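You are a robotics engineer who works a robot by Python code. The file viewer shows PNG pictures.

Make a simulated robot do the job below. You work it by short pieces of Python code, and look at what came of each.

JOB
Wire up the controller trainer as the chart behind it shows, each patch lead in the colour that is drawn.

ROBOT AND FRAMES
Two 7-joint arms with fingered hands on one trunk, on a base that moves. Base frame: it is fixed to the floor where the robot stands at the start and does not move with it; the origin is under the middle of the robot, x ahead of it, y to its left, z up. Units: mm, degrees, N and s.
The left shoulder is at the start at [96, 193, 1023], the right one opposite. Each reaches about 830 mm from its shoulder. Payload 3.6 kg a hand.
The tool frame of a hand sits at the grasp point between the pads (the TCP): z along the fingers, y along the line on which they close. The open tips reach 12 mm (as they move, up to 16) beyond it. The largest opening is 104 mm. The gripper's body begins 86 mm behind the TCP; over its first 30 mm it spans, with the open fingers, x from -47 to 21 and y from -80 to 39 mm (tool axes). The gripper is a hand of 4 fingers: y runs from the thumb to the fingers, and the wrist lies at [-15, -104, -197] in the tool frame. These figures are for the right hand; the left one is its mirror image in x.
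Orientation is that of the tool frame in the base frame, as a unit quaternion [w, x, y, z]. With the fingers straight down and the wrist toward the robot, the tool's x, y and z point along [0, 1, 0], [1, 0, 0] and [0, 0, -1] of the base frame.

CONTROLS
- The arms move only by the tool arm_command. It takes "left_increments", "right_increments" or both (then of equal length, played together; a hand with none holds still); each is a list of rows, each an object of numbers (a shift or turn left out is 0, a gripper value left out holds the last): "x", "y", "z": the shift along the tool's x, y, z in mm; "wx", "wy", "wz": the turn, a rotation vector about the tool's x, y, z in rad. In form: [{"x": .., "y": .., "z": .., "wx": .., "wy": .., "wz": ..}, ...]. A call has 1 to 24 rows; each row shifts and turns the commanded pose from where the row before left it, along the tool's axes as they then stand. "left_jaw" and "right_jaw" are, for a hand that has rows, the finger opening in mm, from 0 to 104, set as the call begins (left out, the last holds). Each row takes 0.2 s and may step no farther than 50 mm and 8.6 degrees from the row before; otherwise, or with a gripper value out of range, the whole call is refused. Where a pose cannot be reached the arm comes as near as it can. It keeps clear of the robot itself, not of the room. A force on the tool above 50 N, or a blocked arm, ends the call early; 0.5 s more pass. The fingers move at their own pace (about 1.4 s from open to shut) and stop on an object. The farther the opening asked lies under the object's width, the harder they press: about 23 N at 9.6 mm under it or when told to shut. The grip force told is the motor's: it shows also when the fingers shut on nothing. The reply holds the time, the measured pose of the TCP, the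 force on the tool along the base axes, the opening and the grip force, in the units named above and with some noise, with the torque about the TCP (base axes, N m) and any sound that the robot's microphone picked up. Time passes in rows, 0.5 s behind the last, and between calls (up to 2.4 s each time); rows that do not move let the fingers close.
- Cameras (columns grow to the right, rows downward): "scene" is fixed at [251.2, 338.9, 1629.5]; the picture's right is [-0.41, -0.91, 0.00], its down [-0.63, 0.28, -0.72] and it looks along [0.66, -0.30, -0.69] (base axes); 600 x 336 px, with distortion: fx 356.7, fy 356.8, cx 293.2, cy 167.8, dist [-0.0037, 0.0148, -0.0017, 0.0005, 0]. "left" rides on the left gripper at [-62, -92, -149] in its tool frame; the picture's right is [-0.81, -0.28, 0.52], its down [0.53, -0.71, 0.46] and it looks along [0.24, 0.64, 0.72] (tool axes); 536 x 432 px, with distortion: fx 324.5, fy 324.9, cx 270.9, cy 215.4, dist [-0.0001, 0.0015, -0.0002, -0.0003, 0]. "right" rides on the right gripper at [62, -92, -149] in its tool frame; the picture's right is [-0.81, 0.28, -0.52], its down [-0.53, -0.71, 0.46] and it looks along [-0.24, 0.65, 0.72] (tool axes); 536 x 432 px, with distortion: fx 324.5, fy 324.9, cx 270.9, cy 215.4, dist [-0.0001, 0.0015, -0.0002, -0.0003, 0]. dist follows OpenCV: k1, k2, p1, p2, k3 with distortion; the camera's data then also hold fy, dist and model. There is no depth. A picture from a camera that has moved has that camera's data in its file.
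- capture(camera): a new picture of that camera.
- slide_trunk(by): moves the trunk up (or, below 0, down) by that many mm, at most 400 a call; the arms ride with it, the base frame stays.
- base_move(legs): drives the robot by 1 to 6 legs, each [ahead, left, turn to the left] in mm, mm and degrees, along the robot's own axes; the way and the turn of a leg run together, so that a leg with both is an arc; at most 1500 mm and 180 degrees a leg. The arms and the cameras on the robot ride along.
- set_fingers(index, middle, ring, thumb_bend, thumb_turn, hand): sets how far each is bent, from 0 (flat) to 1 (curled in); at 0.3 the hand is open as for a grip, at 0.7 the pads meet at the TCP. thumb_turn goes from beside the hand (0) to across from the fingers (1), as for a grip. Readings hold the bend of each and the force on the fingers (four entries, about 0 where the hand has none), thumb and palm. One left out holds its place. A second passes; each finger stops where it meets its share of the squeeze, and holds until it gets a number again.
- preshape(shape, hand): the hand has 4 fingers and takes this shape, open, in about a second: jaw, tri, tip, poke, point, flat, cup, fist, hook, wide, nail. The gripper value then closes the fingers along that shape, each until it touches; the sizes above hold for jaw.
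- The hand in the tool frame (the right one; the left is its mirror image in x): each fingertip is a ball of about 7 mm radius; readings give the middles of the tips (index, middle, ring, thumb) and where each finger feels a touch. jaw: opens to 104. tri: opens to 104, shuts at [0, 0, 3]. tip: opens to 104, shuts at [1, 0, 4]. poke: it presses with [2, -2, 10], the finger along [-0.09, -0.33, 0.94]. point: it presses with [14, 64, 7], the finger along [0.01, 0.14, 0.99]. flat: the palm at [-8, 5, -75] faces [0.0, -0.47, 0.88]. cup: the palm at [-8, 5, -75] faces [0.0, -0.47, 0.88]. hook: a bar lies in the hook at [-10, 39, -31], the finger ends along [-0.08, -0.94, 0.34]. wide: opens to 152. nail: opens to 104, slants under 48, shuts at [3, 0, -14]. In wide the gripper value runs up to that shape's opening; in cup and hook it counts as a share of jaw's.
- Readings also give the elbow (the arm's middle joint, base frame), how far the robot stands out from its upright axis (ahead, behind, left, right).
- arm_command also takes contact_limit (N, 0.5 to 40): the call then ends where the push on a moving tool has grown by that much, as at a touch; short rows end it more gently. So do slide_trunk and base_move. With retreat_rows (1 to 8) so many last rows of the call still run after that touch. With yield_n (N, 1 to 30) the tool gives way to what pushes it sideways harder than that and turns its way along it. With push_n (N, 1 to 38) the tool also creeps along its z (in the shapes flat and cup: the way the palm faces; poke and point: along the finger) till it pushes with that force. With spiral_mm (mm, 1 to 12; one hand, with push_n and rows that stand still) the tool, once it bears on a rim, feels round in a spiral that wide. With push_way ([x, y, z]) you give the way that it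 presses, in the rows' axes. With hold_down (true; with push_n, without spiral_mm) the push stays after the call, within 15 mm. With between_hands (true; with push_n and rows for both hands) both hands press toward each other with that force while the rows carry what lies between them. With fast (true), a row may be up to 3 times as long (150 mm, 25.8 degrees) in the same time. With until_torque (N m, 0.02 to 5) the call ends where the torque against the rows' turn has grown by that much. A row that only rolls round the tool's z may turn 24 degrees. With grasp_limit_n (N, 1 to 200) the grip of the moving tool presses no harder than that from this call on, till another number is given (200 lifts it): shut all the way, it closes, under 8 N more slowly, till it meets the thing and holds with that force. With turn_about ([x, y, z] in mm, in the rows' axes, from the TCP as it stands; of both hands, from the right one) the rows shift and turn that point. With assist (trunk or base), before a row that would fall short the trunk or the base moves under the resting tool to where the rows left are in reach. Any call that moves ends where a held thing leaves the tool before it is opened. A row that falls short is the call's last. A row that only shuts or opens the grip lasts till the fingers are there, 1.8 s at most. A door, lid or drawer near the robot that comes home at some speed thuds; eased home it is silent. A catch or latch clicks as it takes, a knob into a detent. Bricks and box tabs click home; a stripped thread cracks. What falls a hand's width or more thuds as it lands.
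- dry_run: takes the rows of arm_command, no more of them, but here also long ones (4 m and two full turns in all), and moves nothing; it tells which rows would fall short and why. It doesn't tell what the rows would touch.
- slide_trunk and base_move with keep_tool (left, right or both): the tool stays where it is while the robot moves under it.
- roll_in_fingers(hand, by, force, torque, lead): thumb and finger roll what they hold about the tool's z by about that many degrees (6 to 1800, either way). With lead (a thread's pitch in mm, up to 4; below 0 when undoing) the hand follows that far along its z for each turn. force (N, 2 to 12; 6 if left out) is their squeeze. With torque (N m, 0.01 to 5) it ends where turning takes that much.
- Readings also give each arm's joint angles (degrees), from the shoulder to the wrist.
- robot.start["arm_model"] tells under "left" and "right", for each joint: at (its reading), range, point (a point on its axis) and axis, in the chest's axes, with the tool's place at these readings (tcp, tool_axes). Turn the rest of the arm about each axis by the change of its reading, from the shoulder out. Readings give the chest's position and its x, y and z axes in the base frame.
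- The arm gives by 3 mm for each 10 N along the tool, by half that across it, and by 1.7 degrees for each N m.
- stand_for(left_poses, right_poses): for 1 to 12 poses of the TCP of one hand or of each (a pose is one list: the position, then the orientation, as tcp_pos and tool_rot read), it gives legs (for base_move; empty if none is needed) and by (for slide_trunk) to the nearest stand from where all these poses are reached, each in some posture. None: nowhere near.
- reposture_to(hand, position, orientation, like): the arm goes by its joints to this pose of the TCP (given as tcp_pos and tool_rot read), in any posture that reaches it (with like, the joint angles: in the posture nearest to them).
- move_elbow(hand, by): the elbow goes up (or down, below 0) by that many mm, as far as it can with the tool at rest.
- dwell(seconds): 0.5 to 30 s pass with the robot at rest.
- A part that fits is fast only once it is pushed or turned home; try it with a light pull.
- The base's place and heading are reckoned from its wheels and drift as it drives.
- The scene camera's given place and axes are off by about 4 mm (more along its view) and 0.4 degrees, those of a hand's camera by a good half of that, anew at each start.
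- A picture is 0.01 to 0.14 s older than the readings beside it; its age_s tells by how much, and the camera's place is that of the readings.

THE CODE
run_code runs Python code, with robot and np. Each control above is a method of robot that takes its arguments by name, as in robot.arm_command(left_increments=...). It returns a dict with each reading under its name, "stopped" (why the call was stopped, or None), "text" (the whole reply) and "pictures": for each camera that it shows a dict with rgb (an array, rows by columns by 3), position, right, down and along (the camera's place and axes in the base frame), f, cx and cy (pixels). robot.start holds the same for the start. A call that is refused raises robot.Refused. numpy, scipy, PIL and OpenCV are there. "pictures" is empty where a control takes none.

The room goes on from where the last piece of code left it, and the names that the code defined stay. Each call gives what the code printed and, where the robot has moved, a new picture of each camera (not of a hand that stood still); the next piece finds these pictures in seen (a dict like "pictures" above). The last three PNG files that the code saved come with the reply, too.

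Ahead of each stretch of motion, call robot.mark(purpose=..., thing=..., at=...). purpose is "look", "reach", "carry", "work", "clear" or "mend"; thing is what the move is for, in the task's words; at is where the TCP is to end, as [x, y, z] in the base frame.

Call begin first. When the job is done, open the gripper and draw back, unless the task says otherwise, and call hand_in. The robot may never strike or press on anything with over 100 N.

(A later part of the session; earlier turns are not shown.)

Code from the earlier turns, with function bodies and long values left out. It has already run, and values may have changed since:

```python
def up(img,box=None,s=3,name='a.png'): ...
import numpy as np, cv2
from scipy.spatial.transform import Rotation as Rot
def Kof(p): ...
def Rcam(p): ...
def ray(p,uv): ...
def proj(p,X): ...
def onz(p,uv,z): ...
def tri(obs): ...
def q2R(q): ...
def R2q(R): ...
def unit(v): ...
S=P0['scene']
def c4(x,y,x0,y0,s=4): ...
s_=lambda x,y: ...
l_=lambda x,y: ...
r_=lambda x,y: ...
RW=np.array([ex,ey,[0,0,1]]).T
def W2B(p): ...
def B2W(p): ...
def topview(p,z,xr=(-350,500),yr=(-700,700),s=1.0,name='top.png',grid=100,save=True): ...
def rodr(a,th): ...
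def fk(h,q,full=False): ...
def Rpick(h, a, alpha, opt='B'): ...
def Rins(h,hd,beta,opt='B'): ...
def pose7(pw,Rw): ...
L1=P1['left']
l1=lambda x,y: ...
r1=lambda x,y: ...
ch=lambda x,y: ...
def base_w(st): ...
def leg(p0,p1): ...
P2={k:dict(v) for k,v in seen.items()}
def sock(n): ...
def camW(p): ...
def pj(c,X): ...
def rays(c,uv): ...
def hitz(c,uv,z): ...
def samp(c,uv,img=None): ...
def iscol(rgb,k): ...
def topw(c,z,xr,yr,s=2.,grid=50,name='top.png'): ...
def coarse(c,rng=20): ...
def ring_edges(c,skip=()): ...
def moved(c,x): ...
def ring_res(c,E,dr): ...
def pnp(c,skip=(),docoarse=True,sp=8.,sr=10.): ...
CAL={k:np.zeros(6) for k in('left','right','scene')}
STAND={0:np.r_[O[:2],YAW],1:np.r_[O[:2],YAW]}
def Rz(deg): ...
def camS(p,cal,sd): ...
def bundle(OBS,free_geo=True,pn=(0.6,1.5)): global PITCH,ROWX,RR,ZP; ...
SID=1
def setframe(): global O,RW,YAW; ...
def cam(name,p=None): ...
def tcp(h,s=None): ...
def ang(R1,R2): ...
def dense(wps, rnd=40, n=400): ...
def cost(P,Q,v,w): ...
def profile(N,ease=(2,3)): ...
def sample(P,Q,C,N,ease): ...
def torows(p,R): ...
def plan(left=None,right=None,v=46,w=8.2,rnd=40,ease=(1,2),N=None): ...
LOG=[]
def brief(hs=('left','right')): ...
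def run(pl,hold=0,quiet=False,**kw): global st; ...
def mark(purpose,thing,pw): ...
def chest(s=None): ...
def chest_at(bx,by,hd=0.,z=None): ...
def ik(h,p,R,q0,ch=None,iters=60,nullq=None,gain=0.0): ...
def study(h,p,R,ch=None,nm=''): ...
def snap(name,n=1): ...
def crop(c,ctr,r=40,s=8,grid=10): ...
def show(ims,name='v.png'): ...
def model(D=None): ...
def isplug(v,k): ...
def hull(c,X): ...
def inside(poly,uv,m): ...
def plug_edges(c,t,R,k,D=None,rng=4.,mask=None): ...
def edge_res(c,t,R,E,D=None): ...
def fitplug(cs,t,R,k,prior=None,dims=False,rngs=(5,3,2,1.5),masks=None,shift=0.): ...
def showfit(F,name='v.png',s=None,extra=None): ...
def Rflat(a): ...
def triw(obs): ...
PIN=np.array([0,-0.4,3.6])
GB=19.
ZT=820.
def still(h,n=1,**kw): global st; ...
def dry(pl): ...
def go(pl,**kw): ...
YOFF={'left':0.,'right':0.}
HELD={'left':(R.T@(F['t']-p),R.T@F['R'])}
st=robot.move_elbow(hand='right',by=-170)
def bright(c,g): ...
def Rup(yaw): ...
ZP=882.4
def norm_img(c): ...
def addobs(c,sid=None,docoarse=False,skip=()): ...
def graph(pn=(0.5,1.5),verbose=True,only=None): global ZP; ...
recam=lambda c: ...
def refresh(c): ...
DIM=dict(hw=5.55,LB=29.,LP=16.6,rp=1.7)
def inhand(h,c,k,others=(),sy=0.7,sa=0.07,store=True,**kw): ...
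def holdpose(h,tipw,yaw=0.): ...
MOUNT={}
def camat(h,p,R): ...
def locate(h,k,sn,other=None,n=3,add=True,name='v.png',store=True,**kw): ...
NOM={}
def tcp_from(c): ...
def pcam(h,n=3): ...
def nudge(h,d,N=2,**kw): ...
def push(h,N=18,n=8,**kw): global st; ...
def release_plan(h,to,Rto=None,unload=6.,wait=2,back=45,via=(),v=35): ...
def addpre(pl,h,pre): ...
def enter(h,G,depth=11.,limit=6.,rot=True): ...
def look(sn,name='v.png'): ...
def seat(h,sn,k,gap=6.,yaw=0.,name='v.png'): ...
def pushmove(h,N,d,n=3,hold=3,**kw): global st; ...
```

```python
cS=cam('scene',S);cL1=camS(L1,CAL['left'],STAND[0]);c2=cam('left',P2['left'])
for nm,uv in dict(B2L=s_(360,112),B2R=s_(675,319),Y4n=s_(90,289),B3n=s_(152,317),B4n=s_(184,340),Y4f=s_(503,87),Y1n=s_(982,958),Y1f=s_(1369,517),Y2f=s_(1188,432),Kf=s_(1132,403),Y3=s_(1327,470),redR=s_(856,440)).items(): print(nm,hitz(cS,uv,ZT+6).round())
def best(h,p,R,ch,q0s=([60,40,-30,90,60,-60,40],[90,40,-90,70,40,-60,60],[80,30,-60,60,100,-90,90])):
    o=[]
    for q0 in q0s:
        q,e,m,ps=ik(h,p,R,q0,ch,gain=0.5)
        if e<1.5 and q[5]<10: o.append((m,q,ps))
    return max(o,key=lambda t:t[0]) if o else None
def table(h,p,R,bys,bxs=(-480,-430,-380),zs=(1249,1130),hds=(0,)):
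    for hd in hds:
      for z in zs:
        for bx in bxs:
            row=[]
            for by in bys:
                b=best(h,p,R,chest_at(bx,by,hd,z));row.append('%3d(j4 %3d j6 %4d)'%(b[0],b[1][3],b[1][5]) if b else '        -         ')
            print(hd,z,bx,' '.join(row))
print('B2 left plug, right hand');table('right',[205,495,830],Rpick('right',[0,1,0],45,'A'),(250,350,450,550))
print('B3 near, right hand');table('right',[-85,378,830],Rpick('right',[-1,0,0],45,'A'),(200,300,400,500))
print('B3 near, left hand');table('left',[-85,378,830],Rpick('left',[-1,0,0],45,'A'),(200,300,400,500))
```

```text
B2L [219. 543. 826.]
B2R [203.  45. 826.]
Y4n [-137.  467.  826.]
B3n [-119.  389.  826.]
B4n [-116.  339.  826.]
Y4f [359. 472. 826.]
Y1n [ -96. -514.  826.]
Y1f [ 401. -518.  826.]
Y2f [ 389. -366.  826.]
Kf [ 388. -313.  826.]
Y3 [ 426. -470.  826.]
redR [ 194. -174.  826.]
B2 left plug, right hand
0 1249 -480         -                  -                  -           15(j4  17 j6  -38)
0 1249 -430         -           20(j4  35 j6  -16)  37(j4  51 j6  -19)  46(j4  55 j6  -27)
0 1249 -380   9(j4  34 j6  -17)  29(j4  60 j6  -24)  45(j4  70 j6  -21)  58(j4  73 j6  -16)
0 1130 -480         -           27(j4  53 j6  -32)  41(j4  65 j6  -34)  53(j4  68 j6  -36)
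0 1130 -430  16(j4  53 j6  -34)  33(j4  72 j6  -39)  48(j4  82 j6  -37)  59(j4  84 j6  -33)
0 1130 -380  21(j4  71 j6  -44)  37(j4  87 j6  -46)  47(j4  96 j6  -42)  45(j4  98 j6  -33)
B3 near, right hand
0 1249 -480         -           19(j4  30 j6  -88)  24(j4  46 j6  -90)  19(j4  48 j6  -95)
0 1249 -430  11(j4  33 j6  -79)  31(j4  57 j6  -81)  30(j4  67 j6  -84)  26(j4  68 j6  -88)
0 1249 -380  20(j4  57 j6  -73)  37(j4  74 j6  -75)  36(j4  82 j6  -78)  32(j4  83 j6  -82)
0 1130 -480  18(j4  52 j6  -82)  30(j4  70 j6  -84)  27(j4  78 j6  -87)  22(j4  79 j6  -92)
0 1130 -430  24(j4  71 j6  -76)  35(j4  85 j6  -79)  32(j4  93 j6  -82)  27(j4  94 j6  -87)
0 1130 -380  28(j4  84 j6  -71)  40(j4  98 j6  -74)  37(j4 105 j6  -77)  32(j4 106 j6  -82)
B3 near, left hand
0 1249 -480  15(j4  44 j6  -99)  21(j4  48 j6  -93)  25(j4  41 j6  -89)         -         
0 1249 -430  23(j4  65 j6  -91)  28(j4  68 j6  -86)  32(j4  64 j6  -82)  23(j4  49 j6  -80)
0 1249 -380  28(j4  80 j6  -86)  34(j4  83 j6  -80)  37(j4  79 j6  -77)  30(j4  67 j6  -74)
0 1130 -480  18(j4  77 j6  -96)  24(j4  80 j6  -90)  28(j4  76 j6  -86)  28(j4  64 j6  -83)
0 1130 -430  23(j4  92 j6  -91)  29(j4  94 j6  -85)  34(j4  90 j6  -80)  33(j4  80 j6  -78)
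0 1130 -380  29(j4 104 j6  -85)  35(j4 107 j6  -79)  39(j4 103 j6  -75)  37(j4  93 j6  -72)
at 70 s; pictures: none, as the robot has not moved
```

```python
print('leg feet',hitz(cS,s_(243,755),0),hitz(cS,s_(195,712),0))
pre,wp=release_plan('left',[-150,-100,960],Rins('left',[1,0,0],42,'A'))
Rp=Rpick('right',[0,1,0],45,'A')
pl=plan(left=wp,right=[([-70,-330,1080],Rins('right',[1,0,0],30,'A')),([0,-280,1180],Rp)],v=30,rnd=25,ease=(1,2));print(dry(pl),pl['N'])
mark('clear','blue lead RED LAMP to G',[-150,-100,960])
if dry(pl): run(addpre(pl,'left',pre),left_jaw=40)
cs=snap('scene',2);up(cs['rgb'],(180,80,380,260),5,'s.png')
```

```text
leg feet [-148.36  550.61   -0.  ] [-155.38  659.31    0.  ]
True 19
["left joints allow a turn about the tool's z of: [220.0, -100.0]", "right joints allow a turn about the tool's z of: [140.0, -130.0]"]
left p [-149.9  -98.8  958.9] F [-0.   0.2  0.3] w 39.9 g 0.0 q [ 58  63 -61 138  39 -43 -28]
right p [   0.2 -278.8 1180. ] F [-0.3  0.1 -0.8] w 33.2 g 0.0 q [ 145   51 -123  105  102  -25   67]
  err [ 0.1  1.2 -1.1] 0.73 t 75.5
  err [0.2 1.2 0. ] 0.2 t 75.5
at 75 s; pictures: scene, right, left, s.png
```

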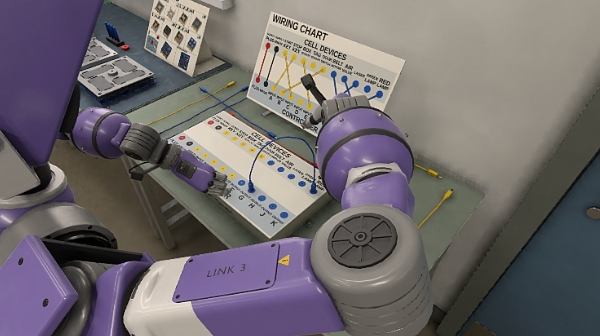

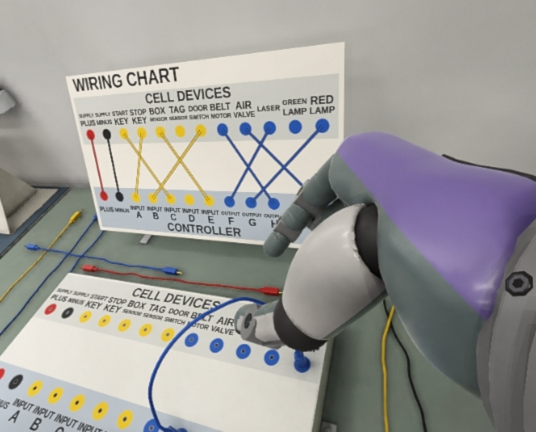

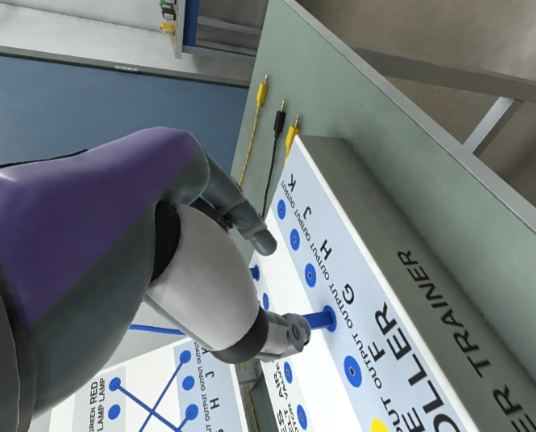

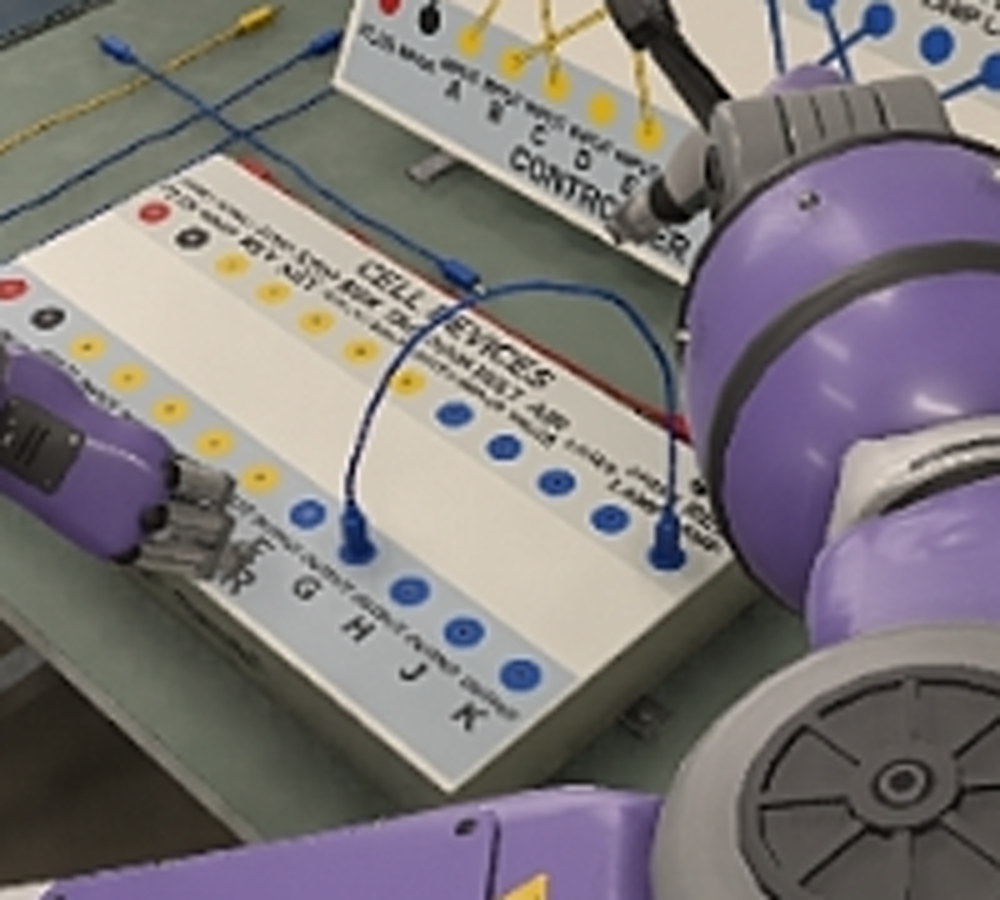

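```python
for h in('left','right'):
    r=addobs(norm_img(snap(h,2)));print(h,None if r is None else (len(r['E']),r['x'][:6].round(1),round(r['rms'],2)))
graph()
def drive(goal,via=None,**kw):
    global st,SID
    b=base_w(st);pts=[b]+([np.array(v,float) for v in via] if via else [])+[np.array(goal,float)]
    st=robot.base_move(legs=[leg(a,c) for a,c in zip(pts[:-1],pts[1:])],**kw)
    STAND[SID+1]=STAND[SID].copy();SID+=1;setframe();LOG.append((SID,st))
    print('drive',st['stopped'],base_w(st).round(1),'t',st['time'],[l for l in st['text'].split('\n') if 'heard' in l])
def reloc(hs=('left','right')):
    n=0
    for h in hs:
        r=addobs(norm_img(snap(h,2)),docoarse=True);print(h,None if r is None else (len(r['E']),r['x'][:6].round(1),round(r['rms'],2)));n+=r is not None
    if n: graph(only=SID)
    print('base',base_w(st).round(1))
mark('reach','blue lead behind the trainer',[100,440,1180])
drive([-460,520,0])
```

```text
left (9, array([-1.5,  2. , -1.4,  1.2, -4.1, -0.9]), np.float64(0.2))
right (19, array([ 0. ,  0.7,  1.1, -1.9,  1.5, -1.2]), np.float64(0.22))
ZP 879.663259927218 0.46723022963019095 
 {'left': array([ 0.31,  0.39,  6.01,  2.66, -0.62,  4.  ]), 'right': array([ 0.  , -0.89,  0.14, -2.79,  1.9 , -1.08]), 'scene': array([-0.02,  0.05, -5.57,  7.42,  2.83,  3.43])} 
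 [0.46 0.42 0.47 0.88 0.74 0.78 0.4  0.35 0.51 0.9  0.75 0.78]
{1: array([1066.08,  139.02,  -68.69])} chi [1.0, 3.2, 2.1, 1.7, 1.5, 1.3, 0.2, 2.4, 1.7, 1.3, 1.9, 1.2, 4.8, 1.4]
drive None [-468.2  526.9    0.5] t 82.1 []
at 82 s; pictures: scene, right, left
```

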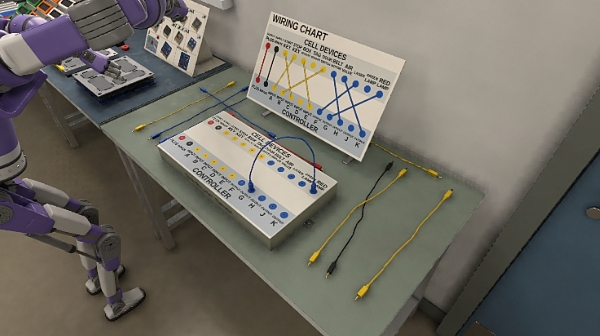

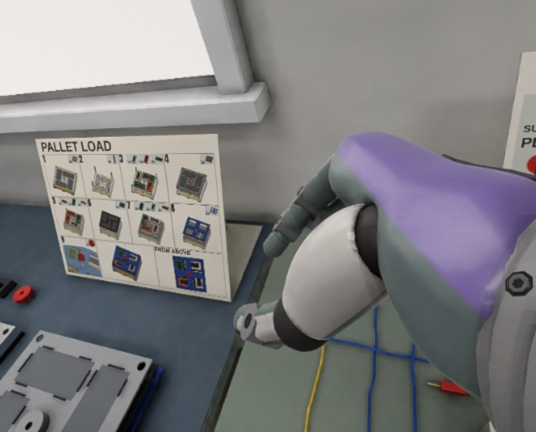

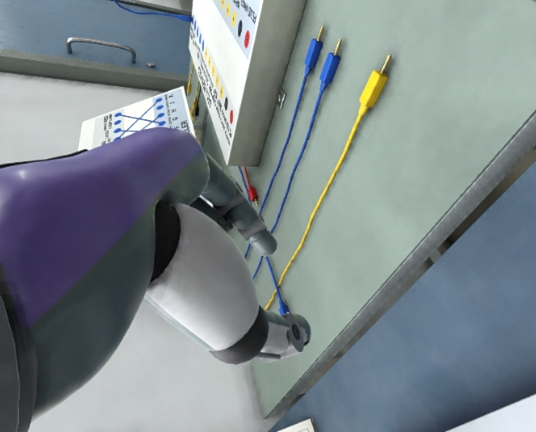

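```python
reloc(('left',))
HW=5.7
def search(c,k,t,R,dirs,rng=24,step=2.,yaws=(0,),axis=(0,0,1)):
    m=isplug(c['rgb'].astype(float),k).astype('f4');m=cv2.GaussianBlur(m,(0,0),1.0);best=(-1e9,)
    g=np.arange(-rng,rng+.1,step);offs=(g[:,None,None]*np.array(dirs[0],float)+g[None,:,None]*np.array(dirs[1],float)).reshape(-1,3)
    for yw in yaws:
        Ry=Rot.from_rotvec(np.radians(yw)*np.array(axis,float)).as_matrix()@R;ctr=t-14*R[:,2];ty=ctr+14*Ry[:,2]
        v=unit(ctr-c['pos']);ax=Ry[:,2];sd=unit(np.cross(v,ax));w=5.6*(abs(sd@Ry[:,0])+abs(sd@Ry[:,1]))
        zz=np.linspace(-28,-1,10);Xi=np.array([ty+z*ax+u*w*sd for z in zz for u in(-.75,-.3,.3,.75)])
        Xo=np.array([ty+z*ax+u*(w+3)*sd for z in zz for u in(-1,1)]+[ty+z*ax+u*sd for z in(8,12) for u in(-6,-4.5,4.5,6)]+[ty+z*ax+u*sd for z in(-40,-44) for u in(-6,6)])
        sc=samp(c,pj(c,Xi[None]+offs[:,None]),m).mean(1)-samp(c,pj(c,Xo[None]+offs[:,None]),m).mean(1)
        i=np.argmax(sc)
        if sc[i]>best[0]: best=(sc[i],ty+offs[i],Ry)
    return best
def find_flat(c,k,tip,a,z=None,rng=24,name='v.png'):
    z=ZT+HW if z is None else z;a=unit(a);t=np.r_[np.array(tip[:2])-DIM['LP']*a[:2],z]
    sc,t,R=search(c,k,t,Rflat(a),([1,0,0],[0,1,0]),rng,yaws=range(-24,25,6))
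    F=fitplug([c],t,R,k,prior=lambda t,R:np.array([(t[2]-z)/0.15,R[2,2]/0.01,R[2,1]/0.03]),rngs=(4,3,2,1.5))
    print('score %.2f'%sc,'tip',F['tip'].round(1),'dir %.1f'%np.degrees(np.arctan2(F['R'][1,2],F['R'][0,2])),F['n'],F['nall'])
    if name: showfit(F,name)
    return F
def pickpose(h,tip,a,alpha=45.,dz=0.,z=None,gb=None):
    a=unit(np.r_[a[:2],0]);R=Rpick(h,a,alpha,'A');g=np.array(tip,float)-(DIM['LP']+(gb or GB))*a;g[2]=(ZT if z is None else z)+9.0+dz
    return g-R@PIN,R
def prepick(h,tip,a,d=60,**kw):
    p,R=pickpose(h,tip,a,**kw);return p+R@unit(NOM[h][0])*d,R
cl=norm_img(snap('left',2));tipg=np.array([214,540,826.])
print(hitz(cl,(283,310),826))
tg=prepick('right',tipg,[0,1,0])
mark('reach','left plug of the blue lead behind the trainer',pickpose('right',tipg,[0,1,0])[0])
go(plan(right=[tg]),right_jaw=40)
cr=norm_img(snap('right',3));F=find_flat(cr,'b',tipg,[0,1,0])
```

```text
left (17, array([-2.3, -2.1, -1.3, -0.4,  1. ,  5.4]), np.float64(0.23))
{2: array([1065.94,  140.37,  -69.  ])} chi [2.4]
base [-469.8  524.     0.8]
[224.94 511.04 826.  ]
["right joints allow a turn about the tool's z of: [0.0, 0.0]"]
right p [184.2 478.7 881.1] F [-0.1 -1.7  1. ] w 36.9 g 0.0 q [ 86  30 -90  60 108 -15  23]
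  err [-0.4 -3.3  1.4] 0.28 t 84.9
score 0.97 tip [222.2 554.6 825.7] dir 88.9 [85] [87]
at 85 s; pictures: scene, right, v.png
```

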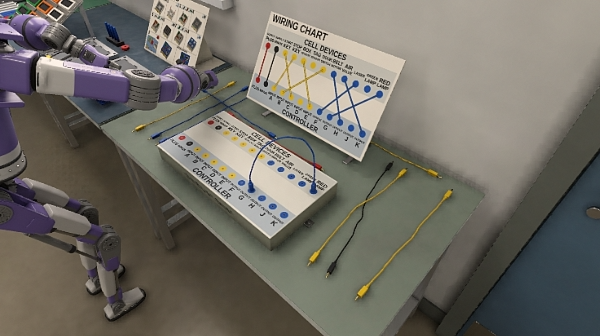

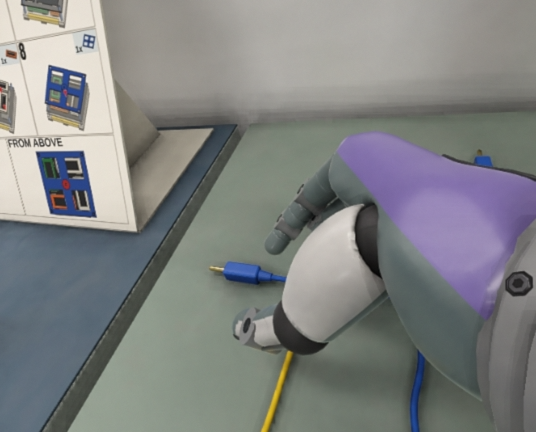

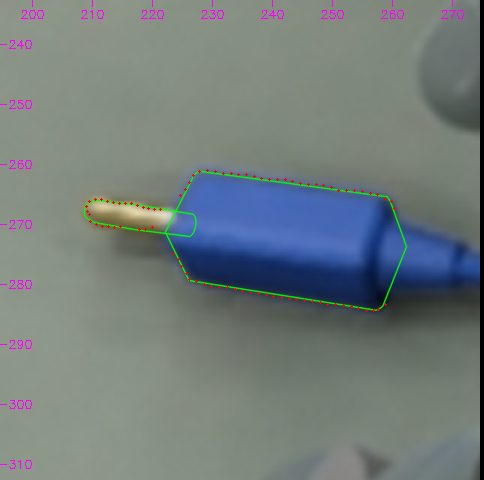

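```python
CUR={}
_tcp0=lambda h,s:(B2W(s[h+'_tcp_pos']),RW.T@q2R(s[h+'_tool_rot']))
def tcp(h,s=None):
    if s is None and h in CUR and CUR[h][0] is st: return tcp_from(CUR[h][1])
    return _tcp0(h,s or st)
_snap0=snap
def snap(name,n=1):
    c=_snap0(name,n)
    if name!='scene': CUR[name]=(st,c)
    return c
def run(pl,hold=0,quiet=False,**kw):
    global st
    hs=[h for h in('left','right') if h in pl];N=pl['N']+hold
    k=int(np.ceil(N/24));sz=int(np.ceil(N/k))
    for i in range(0,N,sz):
        a={h+'_increments':(pl[h]+[dict(x=0.)]*hold)[i:i+sz] for h in hs}
        st=robot.arm_command(**a,**kw);LOG.append((SID,st))
        if st['stopped']: print('STOPPED',st['stopped'][:90]);break
    ex_=[l[:260] for l in st['text'].split('\n') if 'heard' in l or 'out of reach' in l]
    if ex_: print(ex_)
    if not quiet:
        for h in hs:
            p,R=tcp(h);print(h,'p',p.round(1),'err',(p-pl[h+'_path'][0][-1]).round(1),'%.1f'%ang(R,pl[h+'_path'][1][-1]),'F',(RW.T@np.array(st[h+'_ft_force'])).round(1),'w',st[h+'_gripper_width'],'g',st[h+'_grasp_force'],'q',np.round(st[h+'_joint angles']).astype(int),'t',st['time'])
    return st
def close(h,**kw):
    global st
    st=robot.arm_command(**{h+'_increments':[dict(x=0.)],h+'_jaw':0},**kw);LOG.append((SID,st))
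    print('close',st['stopped'],'w',st[h+'_gripper_width'],'g',st[h+'_grasp_force'],'tips',st[h+'_fingertips'][0],st[h+'_fingertips'][3],'F',(RW.T@np.array(st[h+'_ft_force'])).round(1),'t',st['time'])
def pick(h,F,k,alpha=45.,z=None,jaw=28,name='v.png'):
    p_g,R=pickpose(h,F['tip'],F['R'][:,2],alpha,z=z)
    go(plan(**{h:[(p_g+[0,0,16],R),(p_g+[0,0,7],R)]},v=22,rnd=8,ease=(0,2)),**{h+'_jaw':jaw})
    p,_=tcp(h);run(plan(**{h:[(np.r_[p[:2],p_g[2]-3],R)]},v=2.5,ease=(0,0)),contact_limit=2.5)
    p,R=tcp(h);tch=st.get(h+'_touch');print('touch',[None if t is None else (p+R@np.array(t)).round(1) for t in tch] if tch else None,'tips',[(p+R@np.array(st[h+'_fingertips'][i])).round(1) for i in(0,3)])
    close(h);c=norm_img(snap(h,2));p,R=tcp(h);HELD[h]=(R.T@(F['t']-p),R.T@F['R'])
    G=inhand(h,c,k);showfit(G,name);return G
print(_tcp0('right',st)[0],tcp_from(cr)[0]);cr=norm_img(snap('right',3));print(tcp('right')[0]);F=find_flat(cr,'b',F['tip'],F['R'][:,2],rng=4,name=None)
G=pick('right',F,'b')
```

```text
[184.24 478.73 881.1 ] [184.71 478.19 881.08]
[184.71 478.19 881.08]
score 0.98 tip [222.2 554.6 825.7] dir 88.9 [88] [89]
right p [222.6 517.7 837.5] err [ 0.8  1.2 -1. ] 0.1 F [-0.1 -0.1 -1. ] w 27.4 g 0.0 q [ 79   9 -70  26 117 -24  -7] t 86.4
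STOPPED stopped in row 4 (right hand): the force on the tool changed by as much as was asked; the 
right p [222.5 518.  831.3] err [-0.2  0.4  2.8] 0.1 F [-0.5  0.3  1.7] w 27.4 g 0.0 q [ 79   6 -67  19 120 -27 -14] t 88.0
touch [None, None, None, array([199.2, 524.3, 819.7])] tips [array([243.6, 520.6, 828.2]), array([201.3, 520.4, 828.9])]
close None w 7.1 g 10.3 tips [0.6, 9.4, 3.9] [0.8, -11.0, 3.0] F [ 0.4 -0.3 -0.3] t 89.7
right tip in hand [21.2 -1.  27.4] beta 42.3 skew -1.4 (tips 0.1) roll 1.1 pinch in plug [  0.9  -0.6 -15. ] [71] [84] tipW [221.5 553.  827.8] axis [-0.    1.   -0.05]
at 90 s; pictures: scene, right, v.png
```

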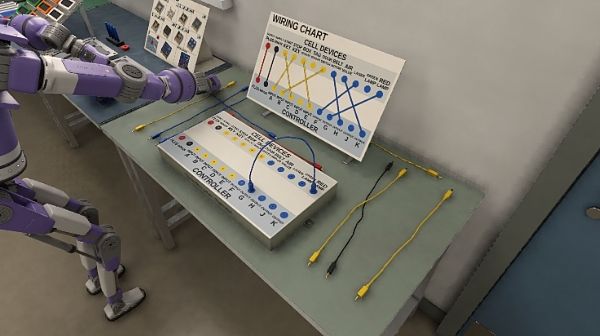

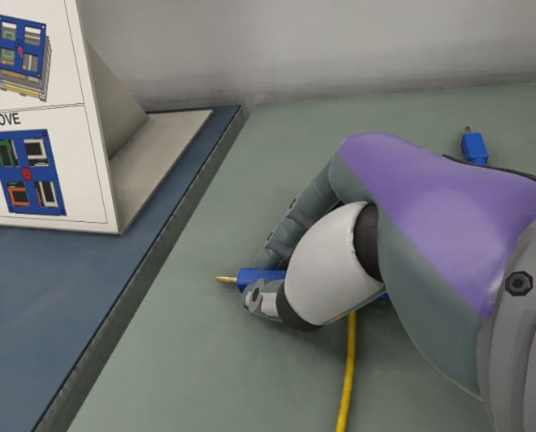

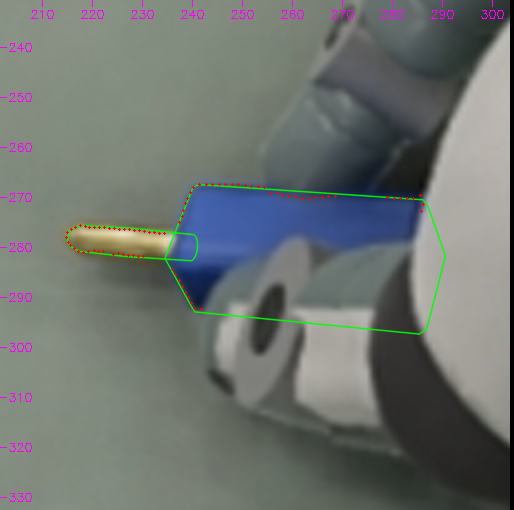

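```python
GB=21.5
def shaped(pl,box=6.4):
    n=int(np.ceil(box));w=np.ones(n);w[0]=w[-1]=1-(n-box)/2;w/=w.sum()
    out={'N':pl['N']+n-1}
    for h in('left','right'):
        if h in pl:
            p,R=pl[h+'_path'];q=Rot.from_matrix(R).as_quat()
            for i in range(1,len(q)):
                if q[i]@q[i-1]<0:q[i]*=-1
            X=np.pad(np.c_[p,q],((n-1,n-1),(0,0)),mode='edge');X=np.stack([np.convolve(X[:,i],w,'valid') for i in range(7)],1)
            p=X[:,:3];R=Rot.from_quat(X[:,3:]).as_matrix();out[h]=torows(p,R);out[h+'_path']=(p,R)
    return out
p,R=tcp('right');Rl=Rins('left',[1,0,0],42,'A')
mark('carry','blue lead',[-40,520,1251])
pl=plan(right=[(p+[0,0,30],R),([218,430,1180],R)],v=40,ease=(2,0));print(dry(pl))
pl=shaped(plan(right=[(p+[0,0,30],R),([218,430,1190],R),([210,410,1310],R),([-40,520,1300],R),([-40,520,1252],R)],left=[([-100,480,868],Rl)],v=48,ease=(0,0),rnd=0));print(pl['N'],dry(pl))
print(pl['right_path'][0].round())
```

```text
True
23 True
[[ 222.  519.  832.]
 [ 222.  518.  837.]
 [ 222.  516.  850.]
 [ 221.  512.  870.]
 [ 221.  506.  896.]
 [ 221.  498.  930.]
 [ 220.  488.  972.]
 [ 220.  477. 1018.]
 [ 219.  464. 1064.]
 [ 218.  452. 1110.]
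 [ 217.  441. 1157.]
 [ 212.  433. 1200.]
 [ 201.  430. 1235.]
 [ 183.  431. 1264.]
 [ 158.  437. 1285.]
 [ 127.  448. 1298.]
 [  90.  463. 1304.]
 [  52.  479. 1298.]
 [  20.  494. 1290.]
 [  -5.  505. 1281.]
 [ -24.  513. 1273.]
 [ -35.  518. 1265.]
 [ -40.  520. 1257.]
 [ -40.  520. 1252.]]
at 90 s; pictures: scene
```

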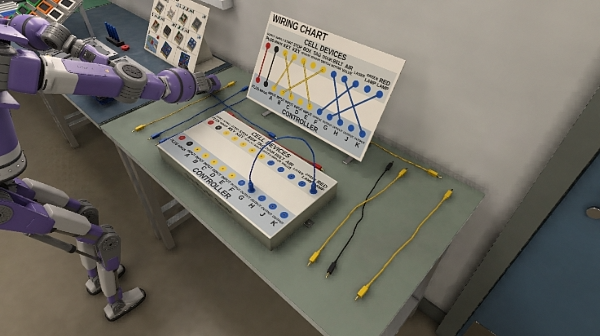

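```python
pl=plan(right=[(p+[0,0,30],R),([218,400,1120],R),([215,385,1215],R)],v=44,ease=(2,4));go(pl)
pl=shaped(plan(right=[([212,400,1300],R),([-40,520,1300],R),([-40,520,1251],R)],left=[([-100,480,868],Rl)],v=30,ease=(0,0),rnd=0));go(pl,left_jaw=50)
ims=[]
for i in range(3):
    c=snap('left');ims.append(crop(c,(300,260),70,3,0)[0])
show(ims)
```

```text
right p [ 215.4  381.5 1213.1] err [ 0.4 -3.5 -1.9] 0.4 F [-0.3 -0.5 -0.2] w 6.3 g 10.3 q [118  42 -84  64 111 -50  35] t 93.4
left p [-100.3  477.6  868.9] err [-0.3 -2.4  0.9] 0.4 F [-0.1 -0.4 -0.1] w 48.2 g 0.1 q [ 45  32 -71 126   6 -56 -21] t 98.5
right p [ -41.   522.1 1249. ] err [-1.   2.1 -2. ] 0.4 F [-0.  -0.3  0.2] w 8.4 g 10.6 q [139  54 -92 131  78 -53 108] t 98.5
at 99 s; pictures: scene, right, left, v.png
```

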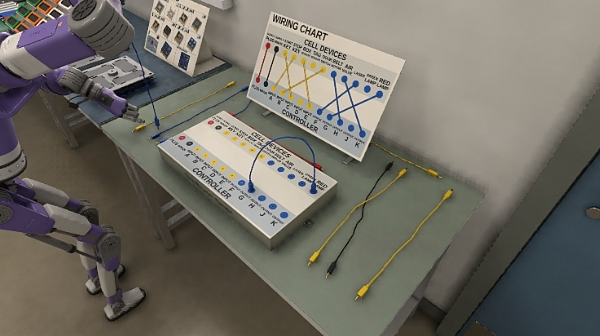

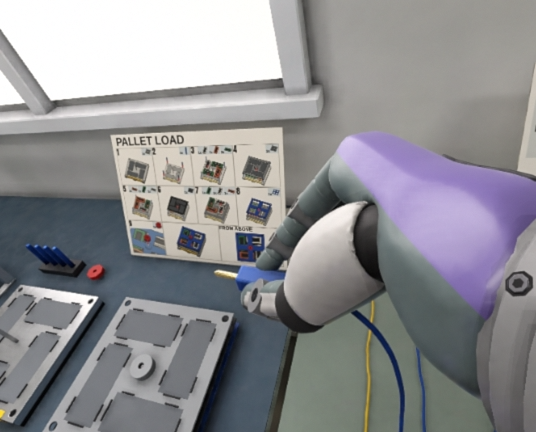

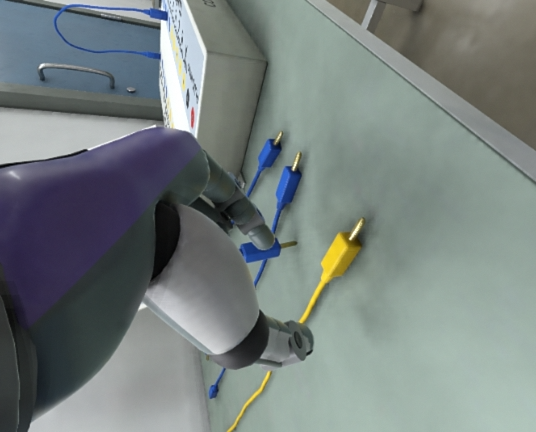

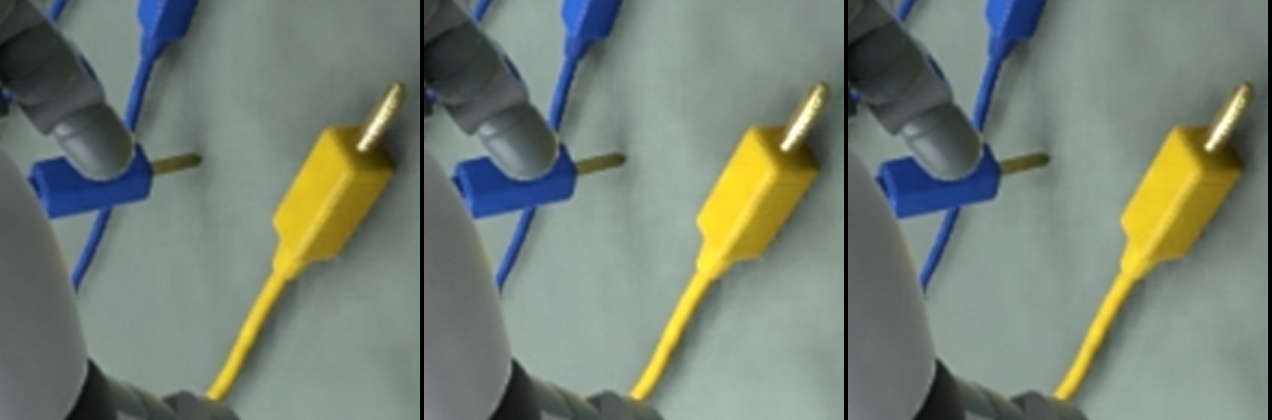

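```python
cl=norm_img(snap('left',3));cs=snap('scene',4)
t0=hitz(cl,(297,243),ZT+0.3);print(t0,pj(cs,t0),pj(cs,t0+[0,0,31]))
def fit_up(cs_,tip,k,yaws=(-25,0,25),sz=2.,st_=0.15,name='v.png',**kw):
    best=None
    for yw in yaws:
        F=fitplug(cs_,np.array(tip)+[0,0,DIM['LP']],Rup(yw),k,prior=lambda t,R:np.r_[((t+DIM['LP']*R[:,2])[2]-tip[2])/sz,R[:2,2]/st_],**kw)
        F['yaw']=np.degrees(np.arctan2(F['R'][1,0],F['R'][0,0]));F['cost']=sum(np.sum(np.exp(-(edge_res(c,F['t'],F['R'],E)/0.35)**2)) for c,E in zip(F['cs'],F['E']))
        print('tip',F['tip'].round(1),'axis',F['R'][:2,2].round(2),'yaw %.0f'%F['yaw'],F['n'],F['nall'],'%.1f'%F['cost'])
        if best is None or F['cost']>best['cost']: best=F
    if name: showfit(best,name)
    return best
F=fit_up([cl],t0,'b',name=None)
F['cs']=[cl,cs];F['E']=[F['E'][0],np.zeros((0,8))];showfit(F)
```

```text
[-59.62 424.95 820.3 ] [157.34 128.63] [155.13 121.89]
tip [-58.4 423.3 819.9] axis [-0.09 -0.09] yaw 5 [52] [54] 43.6
tip [-57.7 422.8 819.7] axis [-0.07 -0.1 ] yaw 6 [54] [58] 45.4
tip [-53.8 420.  818.9] axis [ 0.04 -0.18] yaw 8 [51] [54] 42.8
at 99 s; pictures: v.png
```

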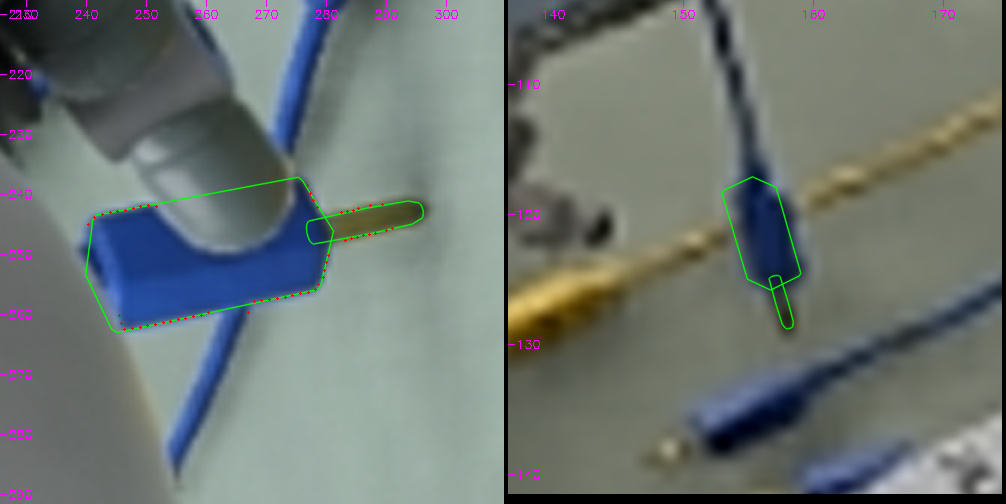

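```python
def airpose(h,F,beta=42.,yaw=None,dx=0.):
    ax=F['R'][:,2];yw=(F['yaw']+45)%90-45 if yaw is None else yaw
    R=Rz(yw)@Rins(h,[1,0,0],beta,'A');R=Rot.from_rotvec(0.6*np.cross([0,0,-1.],ax)).as_matrix()@R
    return F['t']-GB*ax-R@PIN+[dx,0,0],R
def approach(h,F,**kw):
    p_g,R=airpose(h,F,**kw);p,_=tcp(h);hd=unit(np.r_[R[:2,2],0]);lat=(p-p_g)-hd*((p-p_g)@hd)
    go(plan(**{h:[(p_g-30*hd+0.25*lat,R),(p_g,R)]},v=20,rnd=20,ease=(1,3)),**{h+'_jaw':44})
def recheck(h,F,k,name='v.png'):
    c=norm_img(snap(h,3));tip=F['tip']
    G=fitplug([c,F['cs'][0]],F['t'],F['R'],k,prior=lambda t,R:np.r_[(t+DIM['LP']*R[:,2]-tip)/[2.5,2.5,1.5],R[:2,2]/0.15],shift=0.5)
    G['yaw']=np.degrees(np.arctan2(G['R'][1,0],G['R'][0,0]));p,R=tcp(h)
    print('tip',G['tip'].round(1),'axis',G['R'][:2,2].round(2),'yaw %.0f'%G['yaw'],G['n'],G['nall'],'want-have',(G['t']-GB*G['R'][:,2]-(p+R@PIN)).round(1));showfit(G,name);return G
mark('reach','free plug of the blue lead',airpose('left',F)[0])
approach('left',F,dx=0.5);F2=recheck('left',F,'b')
```

```text
left p [-58.4 424.4 859.7] err [-1.6 -1.8 -0.6] 0.5 F [ 0.1  0.7 -0.3] w 43.5 g 0.0 q [ 46  19 -68 113   4 -55 -17] t 100.6
tip [-58.5 423.4 819.7] axis [-0.11 -0.07] yaw 3 [82, 52] [84, 57] want-have [-0.7 -0.4 -0.1]
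at 101 s; pictures: scene, left, v.png
```

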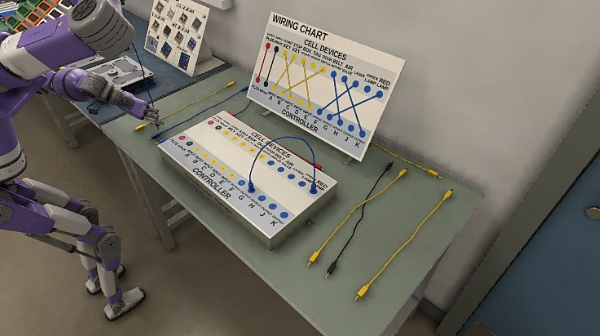

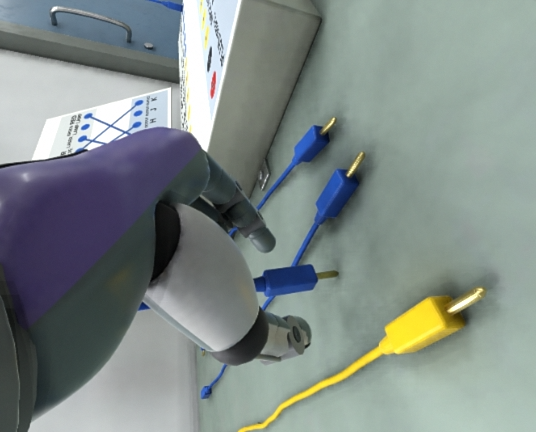

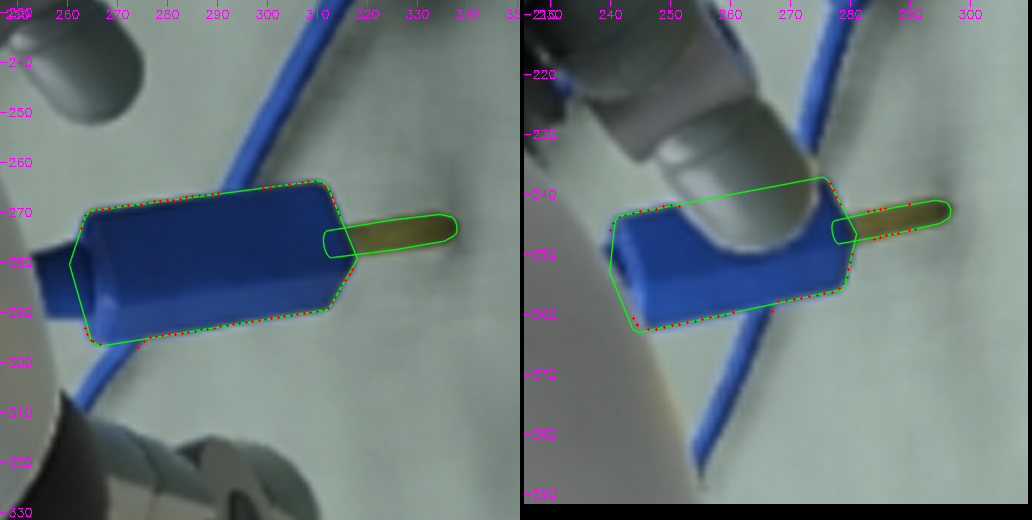

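```python
def inhand(h,c,k,others=(),sy=0.7,sa=0.07,store=True,**kw):
    p,R=tcp_from(c);t0,R0=HELD[h]
    tips=np.array(st[h+'_fingertips']);m=p+R@(tips[0]+tips[3])/2;n=R@unit(tips[0]-tips[3])
    def prior(t,Rp):
        d=Rp.T@(m-t);return np.array([(d[1]*np.sign(Rp[:,1]@n)-YOFF[h])/sy,d[0]/4,(Rp[:,0]@n)/(2*sa),(Rp[:,2]@n)/sa])
    F=fitplug([c]+list(others),p+R@t0,R@R0,k,prior=prior,**kw)
    F['th']=R.T@(F['t']-p);F['Rh']=R.T@F['R'];F['pinch']=F['R'].T@(m-F['t']);F['pinch'][1]*=np.sign(F['R'][:,1]@n);ax=F['Rh'][:,2]
    F['pinch'][0]*=np.sign(F['R'][:,0]@R[:,2])
    print(h,'tip in hand',(F['th']+ax*DIM['LP']).round(1),'beta %.1f skew %.1f (tips %.1f) roll %.1f'%(np.degrees(np.arctan2(abs(ax[0]),ax[2])),np.degrees(np.arcsin(ax[1])),np.degrees(np.arcsin(F['R'][:,2]@n)),np.degrees(np.arcsin(F['Rh'][1,0]))),'pinch in plug',F['pinch'].round(1),F['n'],F['nall'],'tipW',F['tip'].round(1),'axis',F['R'][:2,2].round(3))
    if store: HELD[h]=(F['th'],F['Rh'])
    return F
def grab(h,F,k,name='v.png'):
    p,R=tcp(h);close(h);c=norm_img(snap(h,3))
    m=p+R@PIN;ax=F['R'][:,2];y=R[:,1];ax=unit(ax-y*(ax@y));yy=y*np.sign(F['R'][:,1]@y) if abs(F['R'][:,1]@y)>0.5 else y
    g=F['t']-GB*F['R'][:,2];g=g+y*((m-g)@y);Rp=np.array([np.cross(yy,ax),yy,ax]).T
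    HELD[h]=(R.T@(g+GB*ax-p),R.T@Rp);G=inhand(h,c,k,rngs=(6,4,3,2,1.5))
    if name: showfit(G,name)
    return G
def rel(v): b=base_w(st);return np.r_[b[:2],0]+Rz(b[2])@np.array(v,float)
G=grab('left',F2,'b')
p,R=tcp('left');RL=Rins('left',[1,0,0],42,'A');RR_=Rins('right',[1,0,0],42,'A')
pl=plan(left=[(p+[0,20,70],R),(rel([470,190,990]),Rz(-15)@RL)],right=[(rel([430,10,1180]),Rz(-45)@Rins('right',[1,0,0],0,'A')),(rel([400,30,978]),Rz(-10)@RR_)],v=36,ease=(2,3));print(pl['N'])
mark('carry','blue lead to the trainer',rel([470,190,990]))
go(pl)
```

```text
close None w 5.9 g 23.1 tips [-1.3, 9.7, 3.5] [1.2, -11.8, 2.2] F [0.1 0.4 0.5] t 102.9
left tip in hand [-27.4  -4.3  28.6] beta 46.1 skew -5.3 (tips 1.9) roll 2.0 pinch in plug [  0.4  -0.3 -21.1] [61] [62] tipW [-60.8 426.9 821. ] axis [-0.12  0.02]
17
left p [ -2.8 719.3 988.4] err [-0.2 -1.  -1.6] 0.2 F [ 0.8 -0.6 -0.7] w 4.2 g 23.1 q [ 65  73 -56 116 106 -39 -96] t 107.7
right p [-70.9 559.4 978.8] err [-0.6  0.1  0.8] 0.3 F [ 0.7 -0.7 -0.9] w 7.5 g 10.1 q [ 117   24 -122  137   13  -66   47] t 107.7
at 108 s; pictures: scene, right, left, v.png
```

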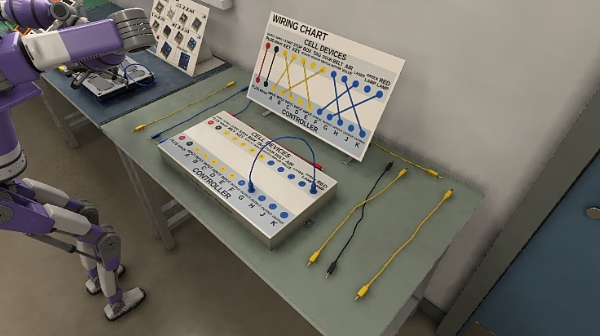

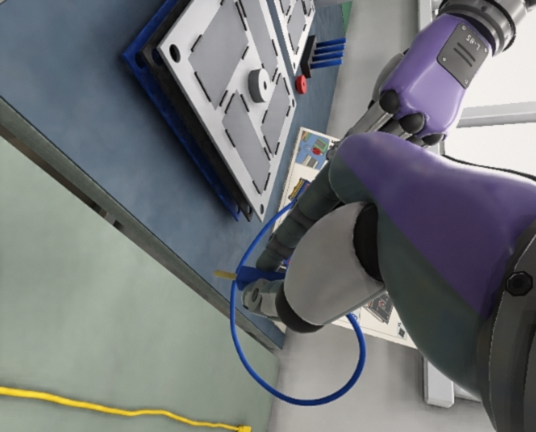

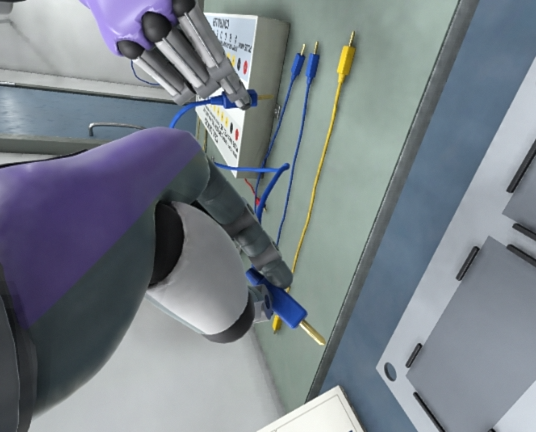

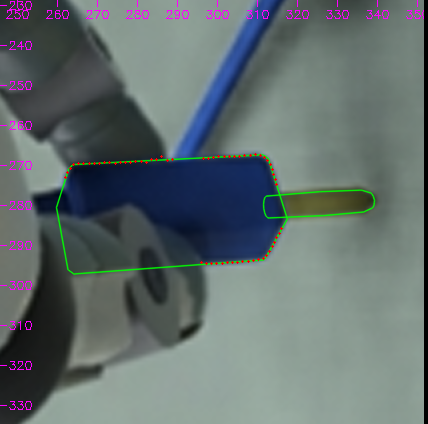

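```python
print(st['left_fingertips'],st['left_touch'],st['left_bend'],st['left_finger forces'])
print(st['right_fingertips'],st['right_touch'])
cl=snap('left',2);cr=snap('right',2);cs=snap('scene',3)
show([crop(cl,(280,290),70,5,20)[0],crop(cs,(140,65),45,8,20)[0]])
```

```text
[[-2.4, 5.7, 3.7], [7.6, -1.5, -58.4], [25.1, -4.1, -66.5], [4.1, -9.1, 2.3]] [[-0.1, 2.7, 3.1], None, None, [4.6, -8.1, 2.5]] [0.7, 1.0, 1.0, 0.67, 1.0] [21.6, 0.1, 0.1, 0.1, 22.1, 0.0]
[[0.6, 9.4, 3.9], [-7.3, -1.9, -59.2], [-25.1, -3.9, -65.9], [0.7, -9.8, 3.4]] [[2.0, 5.8, 4.9], None, None, [1.0, -6.3, 3.3]]
at 110 s; pictures: v.png
```

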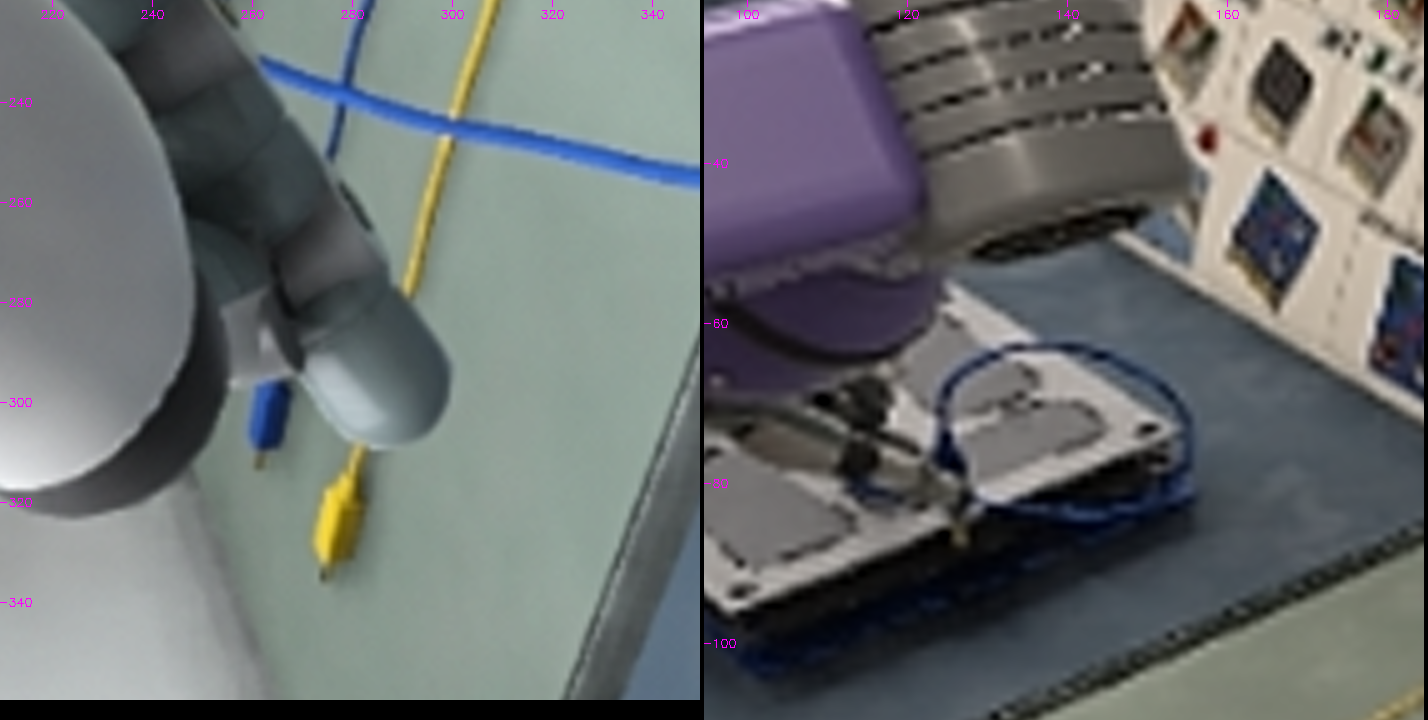

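```python
show([cl['rgb'],cr['rgb']],'a.png');up(cs['rgb'],(40,0,240,140),6,'s.png')
```

```text
at 110 s; pictures: a.png, s.png
```

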